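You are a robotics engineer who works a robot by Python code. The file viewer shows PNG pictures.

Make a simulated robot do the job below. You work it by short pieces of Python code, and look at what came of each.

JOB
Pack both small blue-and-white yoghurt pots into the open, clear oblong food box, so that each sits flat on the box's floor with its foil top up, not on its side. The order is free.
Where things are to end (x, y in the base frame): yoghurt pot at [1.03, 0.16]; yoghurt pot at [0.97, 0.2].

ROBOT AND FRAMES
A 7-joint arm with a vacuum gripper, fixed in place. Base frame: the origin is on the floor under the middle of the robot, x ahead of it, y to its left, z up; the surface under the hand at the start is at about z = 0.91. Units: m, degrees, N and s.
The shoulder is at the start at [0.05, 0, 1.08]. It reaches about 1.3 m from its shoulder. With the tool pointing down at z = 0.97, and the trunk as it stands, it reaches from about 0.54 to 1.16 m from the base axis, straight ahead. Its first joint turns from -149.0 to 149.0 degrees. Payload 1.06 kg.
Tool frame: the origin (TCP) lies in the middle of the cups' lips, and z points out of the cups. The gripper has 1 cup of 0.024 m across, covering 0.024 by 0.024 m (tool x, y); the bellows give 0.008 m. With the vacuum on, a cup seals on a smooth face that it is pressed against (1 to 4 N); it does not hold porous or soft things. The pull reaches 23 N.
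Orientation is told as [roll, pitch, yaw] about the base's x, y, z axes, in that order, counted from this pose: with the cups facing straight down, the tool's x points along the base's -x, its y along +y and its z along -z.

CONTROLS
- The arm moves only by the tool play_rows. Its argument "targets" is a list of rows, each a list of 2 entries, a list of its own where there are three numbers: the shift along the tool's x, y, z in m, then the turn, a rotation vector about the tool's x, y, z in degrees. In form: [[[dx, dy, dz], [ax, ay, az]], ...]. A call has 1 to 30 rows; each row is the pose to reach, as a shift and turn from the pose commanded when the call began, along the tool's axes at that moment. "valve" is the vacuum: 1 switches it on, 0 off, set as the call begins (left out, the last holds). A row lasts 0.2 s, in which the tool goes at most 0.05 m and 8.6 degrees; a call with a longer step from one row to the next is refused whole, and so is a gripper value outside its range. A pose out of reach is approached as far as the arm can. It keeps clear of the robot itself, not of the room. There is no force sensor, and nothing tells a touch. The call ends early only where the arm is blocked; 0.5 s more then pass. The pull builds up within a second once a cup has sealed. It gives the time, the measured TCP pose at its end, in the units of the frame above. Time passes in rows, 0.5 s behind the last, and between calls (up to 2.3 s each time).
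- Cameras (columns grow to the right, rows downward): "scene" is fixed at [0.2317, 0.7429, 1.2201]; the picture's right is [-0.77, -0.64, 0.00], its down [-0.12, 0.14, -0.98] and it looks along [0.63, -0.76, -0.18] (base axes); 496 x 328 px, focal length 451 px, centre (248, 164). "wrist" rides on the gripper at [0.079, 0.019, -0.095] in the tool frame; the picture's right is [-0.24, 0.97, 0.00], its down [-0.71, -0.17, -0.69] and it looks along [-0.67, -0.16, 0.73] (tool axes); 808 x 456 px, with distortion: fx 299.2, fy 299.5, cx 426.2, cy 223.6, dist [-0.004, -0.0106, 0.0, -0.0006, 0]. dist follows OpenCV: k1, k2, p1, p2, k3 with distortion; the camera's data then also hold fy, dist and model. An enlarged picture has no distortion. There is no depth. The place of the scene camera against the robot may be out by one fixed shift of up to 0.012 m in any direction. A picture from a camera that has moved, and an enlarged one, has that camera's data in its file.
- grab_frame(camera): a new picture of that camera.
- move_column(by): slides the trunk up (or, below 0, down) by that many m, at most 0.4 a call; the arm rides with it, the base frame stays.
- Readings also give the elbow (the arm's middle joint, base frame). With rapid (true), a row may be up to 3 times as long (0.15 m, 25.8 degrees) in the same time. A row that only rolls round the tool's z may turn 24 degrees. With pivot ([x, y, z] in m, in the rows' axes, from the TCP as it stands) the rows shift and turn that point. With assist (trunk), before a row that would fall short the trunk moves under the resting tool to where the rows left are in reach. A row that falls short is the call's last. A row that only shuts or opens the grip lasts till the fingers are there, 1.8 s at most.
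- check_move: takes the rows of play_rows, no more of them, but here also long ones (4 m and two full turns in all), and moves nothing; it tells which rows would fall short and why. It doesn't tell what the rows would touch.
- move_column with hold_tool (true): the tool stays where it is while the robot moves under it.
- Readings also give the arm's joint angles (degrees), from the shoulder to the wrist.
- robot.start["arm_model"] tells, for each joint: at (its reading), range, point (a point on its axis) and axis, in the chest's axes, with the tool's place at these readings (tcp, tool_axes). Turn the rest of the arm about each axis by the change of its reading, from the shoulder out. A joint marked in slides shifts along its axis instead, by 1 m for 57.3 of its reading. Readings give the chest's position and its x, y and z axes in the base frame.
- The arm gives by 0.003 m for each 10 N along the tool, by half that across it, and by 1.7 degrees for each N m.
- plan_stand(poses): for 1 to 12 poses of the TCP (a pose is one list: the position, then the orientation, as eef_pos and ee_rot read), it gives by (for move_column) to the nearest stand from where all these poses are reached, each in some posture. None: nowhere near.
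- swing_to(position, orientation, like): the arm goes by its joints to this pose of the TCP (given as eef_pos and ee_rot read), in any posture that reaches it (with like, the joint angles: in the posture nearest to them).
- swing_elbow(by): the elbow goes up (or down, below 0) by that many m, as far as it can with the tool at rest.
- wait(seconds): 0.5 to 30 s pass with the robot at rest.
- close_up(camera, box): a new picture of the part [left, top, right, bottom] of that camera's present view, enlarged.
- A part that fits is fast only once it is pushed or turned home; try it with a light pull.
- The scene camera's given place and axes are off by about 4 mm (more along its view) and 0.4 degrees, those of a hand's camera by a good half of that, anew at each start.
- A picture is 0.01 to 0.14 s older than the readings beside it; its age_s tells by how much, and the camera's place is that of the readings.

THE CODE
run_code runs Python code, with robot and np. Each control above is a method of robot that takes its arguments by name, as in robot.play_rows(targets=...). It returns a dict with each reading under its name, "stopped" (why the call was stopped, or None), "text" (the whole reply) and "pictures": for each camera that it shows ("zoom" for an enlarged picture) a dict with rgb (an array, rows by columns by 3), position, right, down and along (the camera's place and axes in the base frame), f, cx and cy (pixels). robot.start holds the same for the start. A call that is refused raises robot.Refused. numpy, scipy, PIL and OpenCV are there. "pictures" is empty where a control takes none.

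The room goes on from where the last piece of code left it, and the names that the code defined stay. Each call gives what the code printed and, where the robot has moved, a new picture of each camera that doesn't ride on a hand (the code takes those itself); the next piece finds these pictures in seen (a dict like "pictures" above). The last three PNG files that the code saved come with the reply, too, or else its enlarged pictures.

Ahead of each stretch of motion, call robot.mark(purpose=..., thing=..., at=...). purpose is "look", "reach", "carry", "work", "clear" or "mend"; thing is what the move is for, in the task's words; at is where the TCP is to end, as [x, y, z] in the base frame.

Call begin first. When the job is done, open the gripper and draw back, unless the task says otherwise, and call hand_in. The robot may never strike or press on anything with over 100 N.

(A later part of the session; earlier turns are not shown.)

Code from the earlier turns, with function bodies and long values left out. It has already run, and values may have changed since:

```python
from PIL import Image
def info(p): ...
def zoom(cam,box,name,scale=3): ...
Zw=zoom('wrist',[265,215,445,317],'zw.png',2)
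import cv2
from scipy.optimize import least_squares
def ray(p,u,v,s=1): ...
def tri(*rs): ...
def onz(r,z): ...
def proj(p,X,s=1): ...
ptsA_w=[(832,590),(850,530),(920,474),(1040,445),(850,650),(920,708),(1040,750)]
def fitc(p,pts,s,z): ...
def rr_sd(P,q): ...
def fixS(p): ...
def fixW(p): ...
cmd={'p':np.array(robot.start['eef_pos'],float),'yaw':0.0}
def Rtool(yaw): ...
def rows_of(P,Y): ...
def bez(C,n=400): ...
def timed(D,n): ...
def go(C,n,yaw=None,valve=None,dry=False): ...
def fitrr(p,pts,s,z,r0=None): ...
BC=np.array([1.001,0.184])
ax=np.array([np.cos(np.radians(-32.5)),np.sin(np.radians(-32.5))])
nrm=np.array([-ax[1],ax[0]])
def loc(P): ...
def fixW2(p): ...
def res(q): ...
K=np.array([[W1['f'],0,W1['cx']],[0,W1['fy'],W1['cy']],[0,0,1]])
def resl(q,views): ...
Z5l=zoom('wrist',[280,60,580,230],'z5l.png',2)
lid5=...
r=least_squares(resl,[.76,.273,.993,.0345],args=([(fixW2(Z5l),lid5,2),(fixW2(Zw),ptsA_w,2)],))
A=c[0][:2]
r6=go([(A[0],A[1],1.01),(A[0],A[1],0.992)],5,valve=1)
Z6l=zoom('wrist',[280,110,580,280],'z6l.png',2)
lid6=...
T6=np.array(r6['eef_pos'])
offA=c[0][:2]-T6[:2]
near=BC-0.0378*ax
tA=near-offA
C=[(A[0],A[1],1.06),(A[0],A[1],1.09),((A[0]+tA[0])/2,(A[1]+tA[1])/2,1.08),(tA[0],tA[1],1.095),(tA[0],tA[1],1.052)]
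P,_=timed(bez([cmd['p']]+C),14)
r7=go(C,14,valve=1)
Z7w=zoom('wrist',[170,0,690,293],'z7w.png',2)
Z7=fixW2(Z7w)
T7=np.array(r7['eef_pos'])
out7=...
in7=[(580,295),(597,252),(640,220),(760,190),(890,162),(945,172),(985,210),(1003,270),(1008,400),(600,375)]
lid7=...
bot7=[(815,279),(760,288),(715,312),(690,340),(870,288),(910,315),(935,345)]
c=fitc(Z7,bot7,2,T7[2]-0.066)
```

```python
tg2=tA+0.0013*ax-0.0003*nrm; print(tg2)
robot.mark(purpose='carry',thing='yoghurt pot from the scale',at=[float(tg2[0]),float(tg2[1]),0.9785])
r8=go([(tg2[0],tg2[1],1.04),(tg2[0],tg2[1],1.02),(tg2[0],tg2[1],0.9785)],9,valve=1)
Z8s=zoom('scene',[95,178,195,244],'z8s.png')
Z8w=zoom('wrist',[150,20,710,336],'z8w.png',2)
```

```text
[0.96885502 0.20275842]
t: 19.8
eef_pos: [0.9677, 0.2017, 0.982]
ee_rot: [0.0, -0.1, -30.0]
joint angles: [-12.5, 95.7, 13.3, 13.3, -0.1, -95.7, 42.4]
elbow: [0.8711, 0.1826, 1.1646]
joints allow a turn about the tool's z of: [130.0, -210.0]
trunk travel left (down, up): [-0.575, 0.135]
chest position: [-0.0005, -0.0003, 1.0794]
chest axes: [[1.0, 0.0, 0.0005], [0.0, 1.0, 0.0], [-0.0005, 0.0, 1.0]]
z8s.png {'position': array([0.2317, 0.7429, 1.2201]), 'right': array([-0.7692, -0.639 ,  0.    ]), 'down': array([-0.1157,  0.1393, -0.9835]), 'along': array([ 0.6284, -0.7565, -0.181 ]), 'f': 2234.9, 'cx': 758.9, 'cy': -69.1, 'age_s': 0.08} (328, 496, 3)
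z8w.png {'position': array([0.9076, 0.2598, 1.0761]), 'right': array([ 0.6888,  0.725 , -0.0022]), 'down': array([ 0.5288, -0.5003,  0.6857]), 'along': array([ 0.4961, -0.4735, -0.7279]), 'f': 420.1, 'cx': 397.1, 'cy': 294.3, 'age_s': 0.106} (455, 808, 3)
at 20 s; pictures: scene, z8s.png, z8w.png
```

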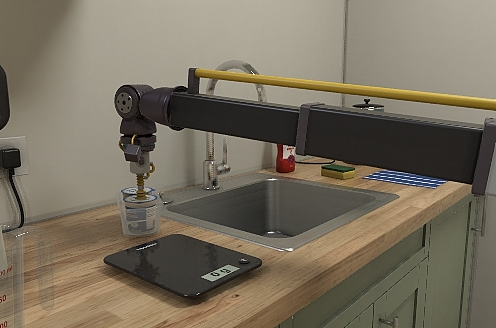

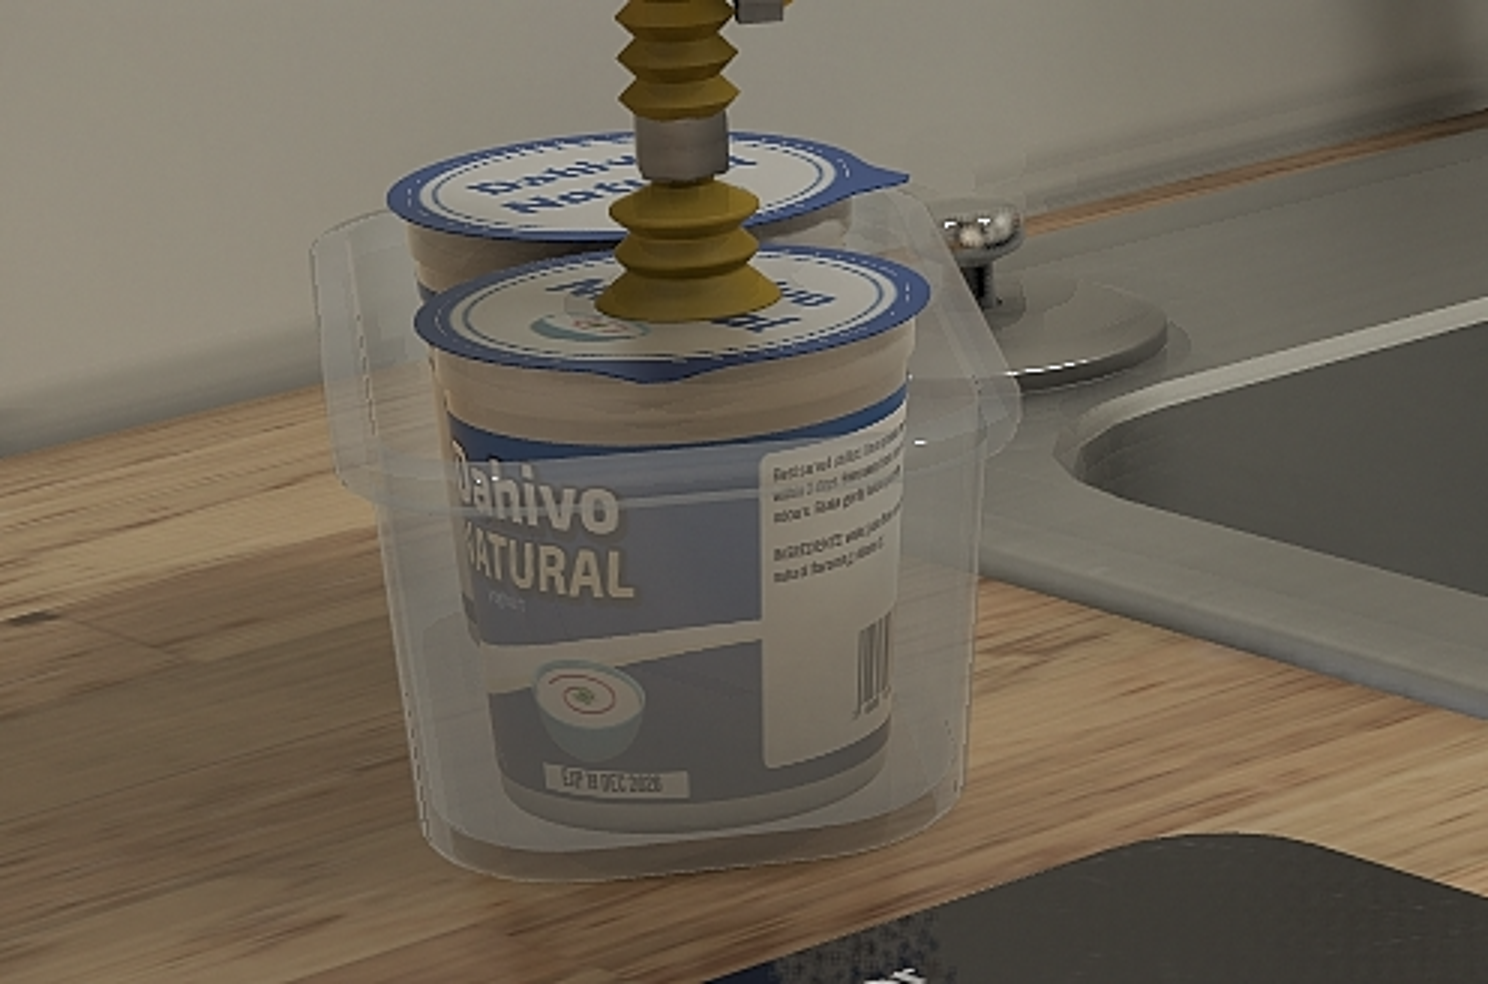

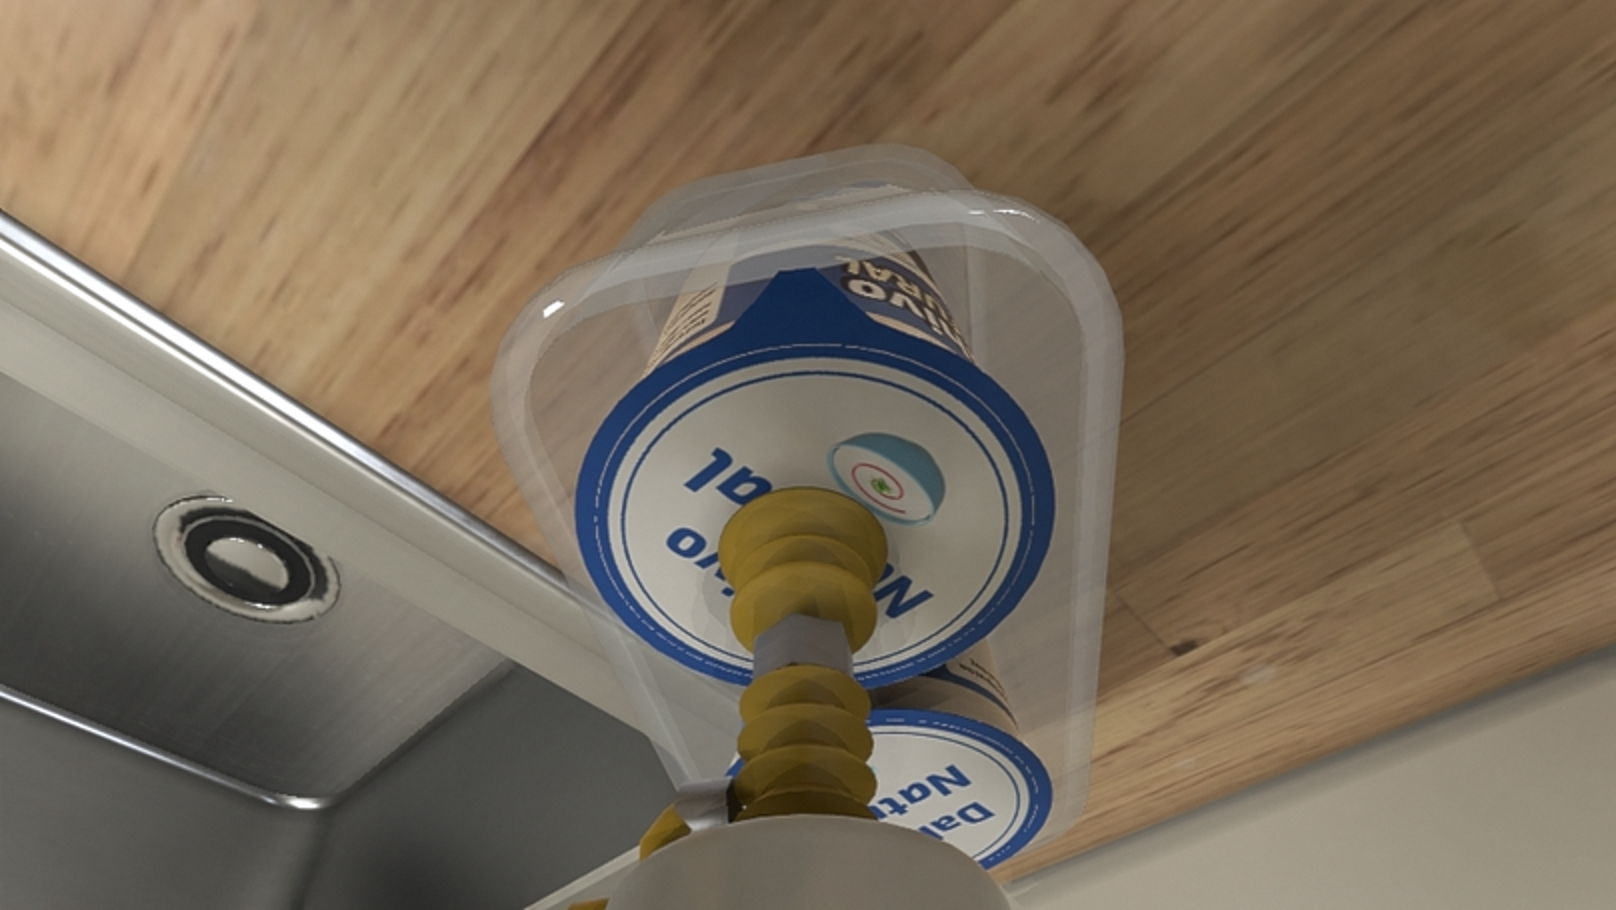

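```python
end=(0.90,0.215,1.09)
robot.mark(purpose='clear',thing='yoghurt pot from the scale',at=list(end))
r=go([(tg2[0],tg2[1],0.9805)],2,valve=0)
r9=go([(tg2[0],tg2[1],1.04),(tg2[0],tg2[1],1.08),end],8,valve=0)
Z9s=zoom('scene',[95,178,195,244],'z9s.png')
W9=robot.grab_frame(camera='wrist')['pictures']['wrist']
Image.fromarray(W9['rgb']).resize((1616,912),Image.LANCZOS).save('w9.png')
```

```text
t: 20.8
eef_pos: [0.9675, 0.2018, 0.9813]
ee_rot: [0.0, -0.1, -30.0]
joint angles: [-12.4, 95.7, 13.3, 13.3, -0.1, -95.7, 42.4]
elbow: [0.8727, 0.1808, 1.1641]
joints allow a turn about the tool's z of: [130.0, -210.0]
trunk travel left (down, up): [-0.575, 0.135]
chest position: [0.0001, -0.0002, 1.0792]
chest axes: [[1.0, -0.0001, -0.0001], [0.0001, 1.0, -0.0001], [0.0001, 0.0001, 1.0]]
t: 22.8
eef_pos: [0.8996, 0.2151, 1.0903]
ee_rot: [0.0, -0.1, -30.0]
joint angles: [-14.2, 103.1, 12.0, 12.0, -0.1, -103.0, 44.1]
elbow: [0.805, 0.1911, 1.2618]
joints allow a turn about the tool's z of: [120.0, -210.0]
trunk travel left (down, up): [-0.575, 0.135]
chest position: [0.0001, -0.0002, 1.0792]
chest axes: [[1.0, 0.0, -0.0001], [0.0, 1.0, 0.0], [0.0001, 0.0, 1.0]]
z9s.png {'position': array([0.2317, 0.7429, 1.2201]), 'right': array([-0.7692, -0.639 ,  0.    ]), 'down': array([-0.1157,  0.1393, -0.9835]), 'along': array([ 0.6284, -0.7565, -0.181 ]), 'f': 2234.9, 'cx': 758.9, 'cy': -69.1, 'age_s': 0.084} (328, 496, 3)
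at 23 s; pictures: scene, z9s.png, w9.png
```

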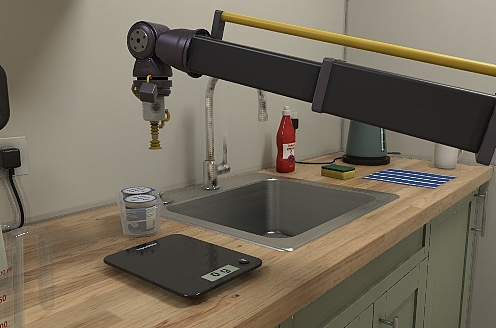

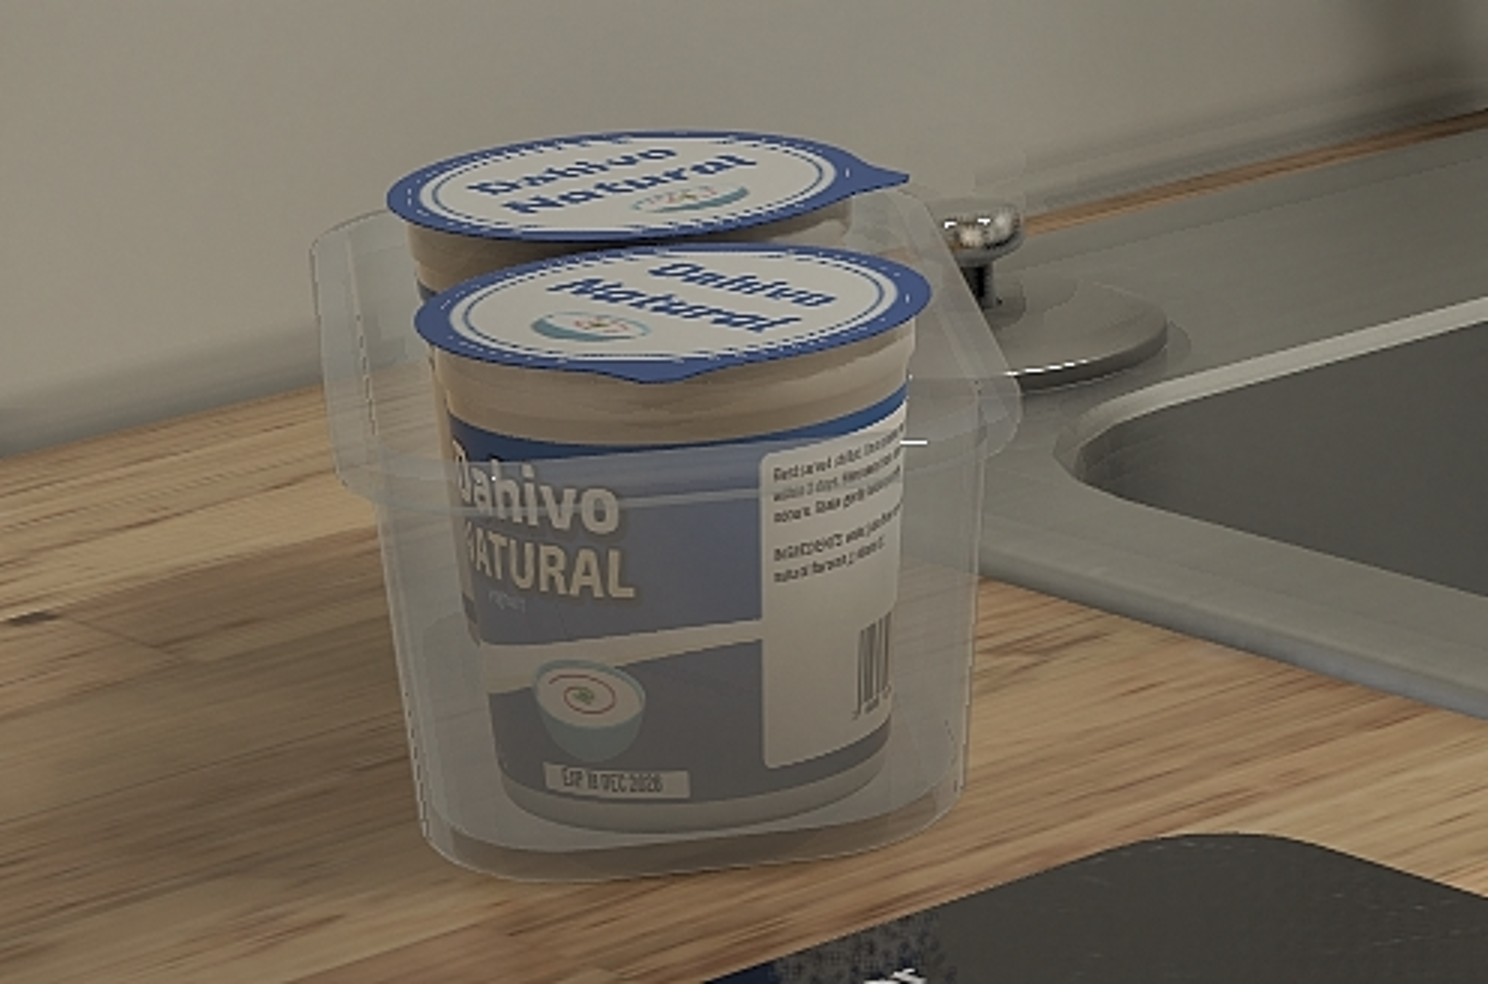

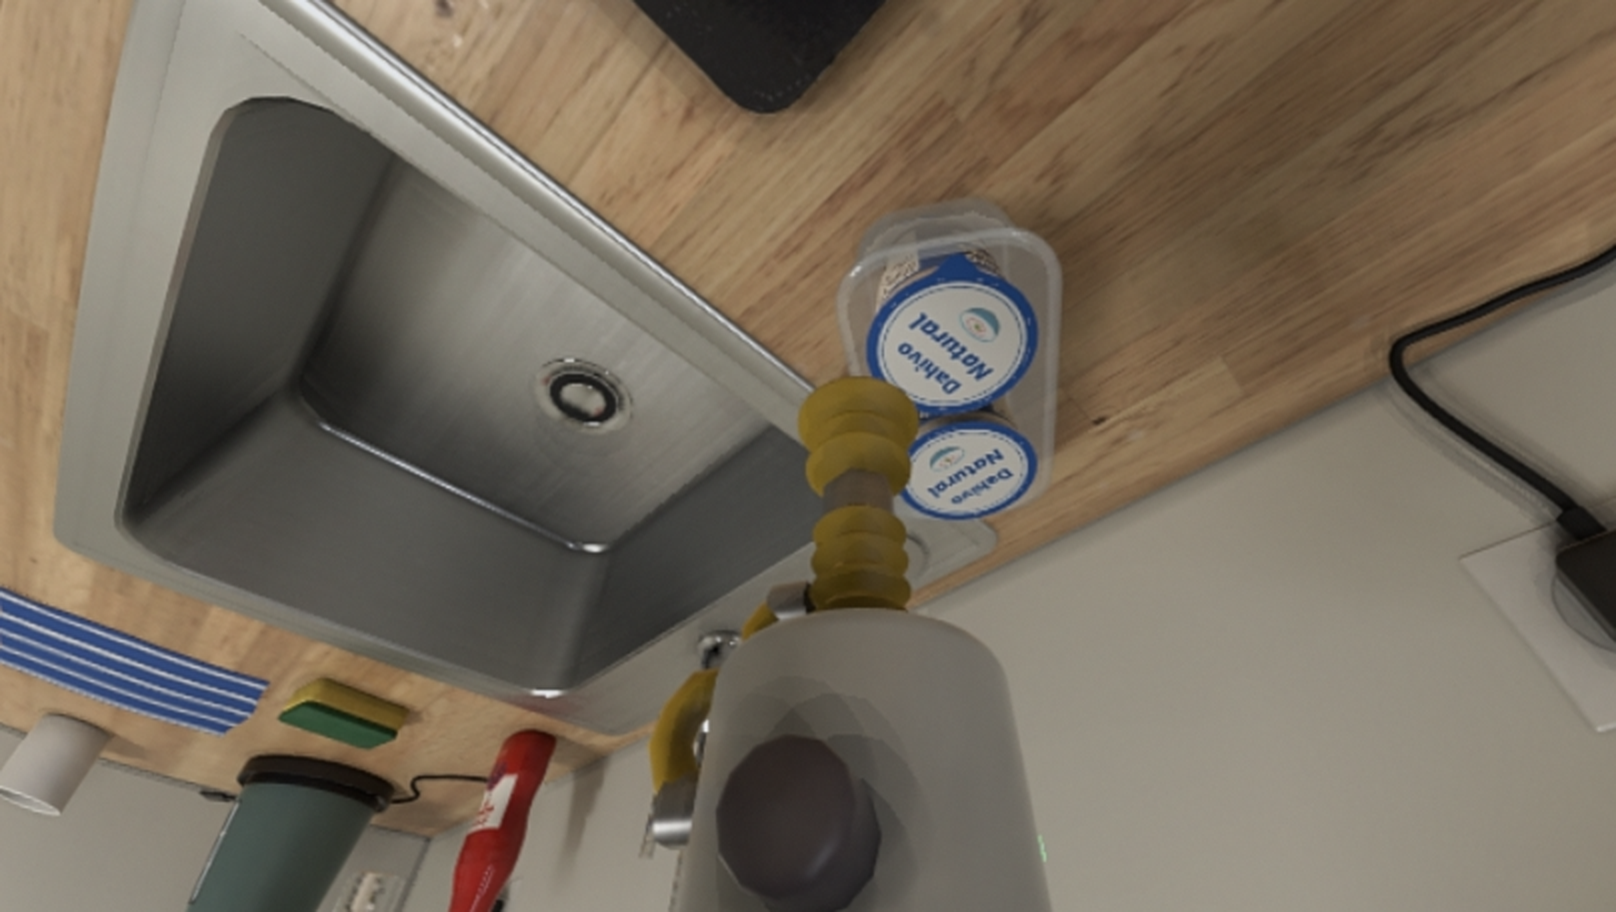

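```python
def und(pts):
    e=(np.array(pts,float)+.5)/2-.5
    return cv2.undistortPoints(e[:,None],K,W9['dist'],P=K)[:,0]
print('near',fitc(fixW2(W9),und([(868,340),(882,306),(1010,284),(1039,325),(1030,370),(995,402),(940,417),(878,376)]),1,0.9805))
print('far',fitc(fixW2(W9),und([(975,420),(1020,434),(1038,464),(1025,495),(990,514),(950,519),(915,508),(930,433)]),1,0.9805))
```

```text
near (array([0.9686, 0.2038, 0.0346]), 0.0008)
far (array([1.0313, 0.1649, 0.0342]), 0.0004)
at 23 s; pictures: none, as the robot has not moved
```

Request:
hand_in()

```text
Handed in.
```

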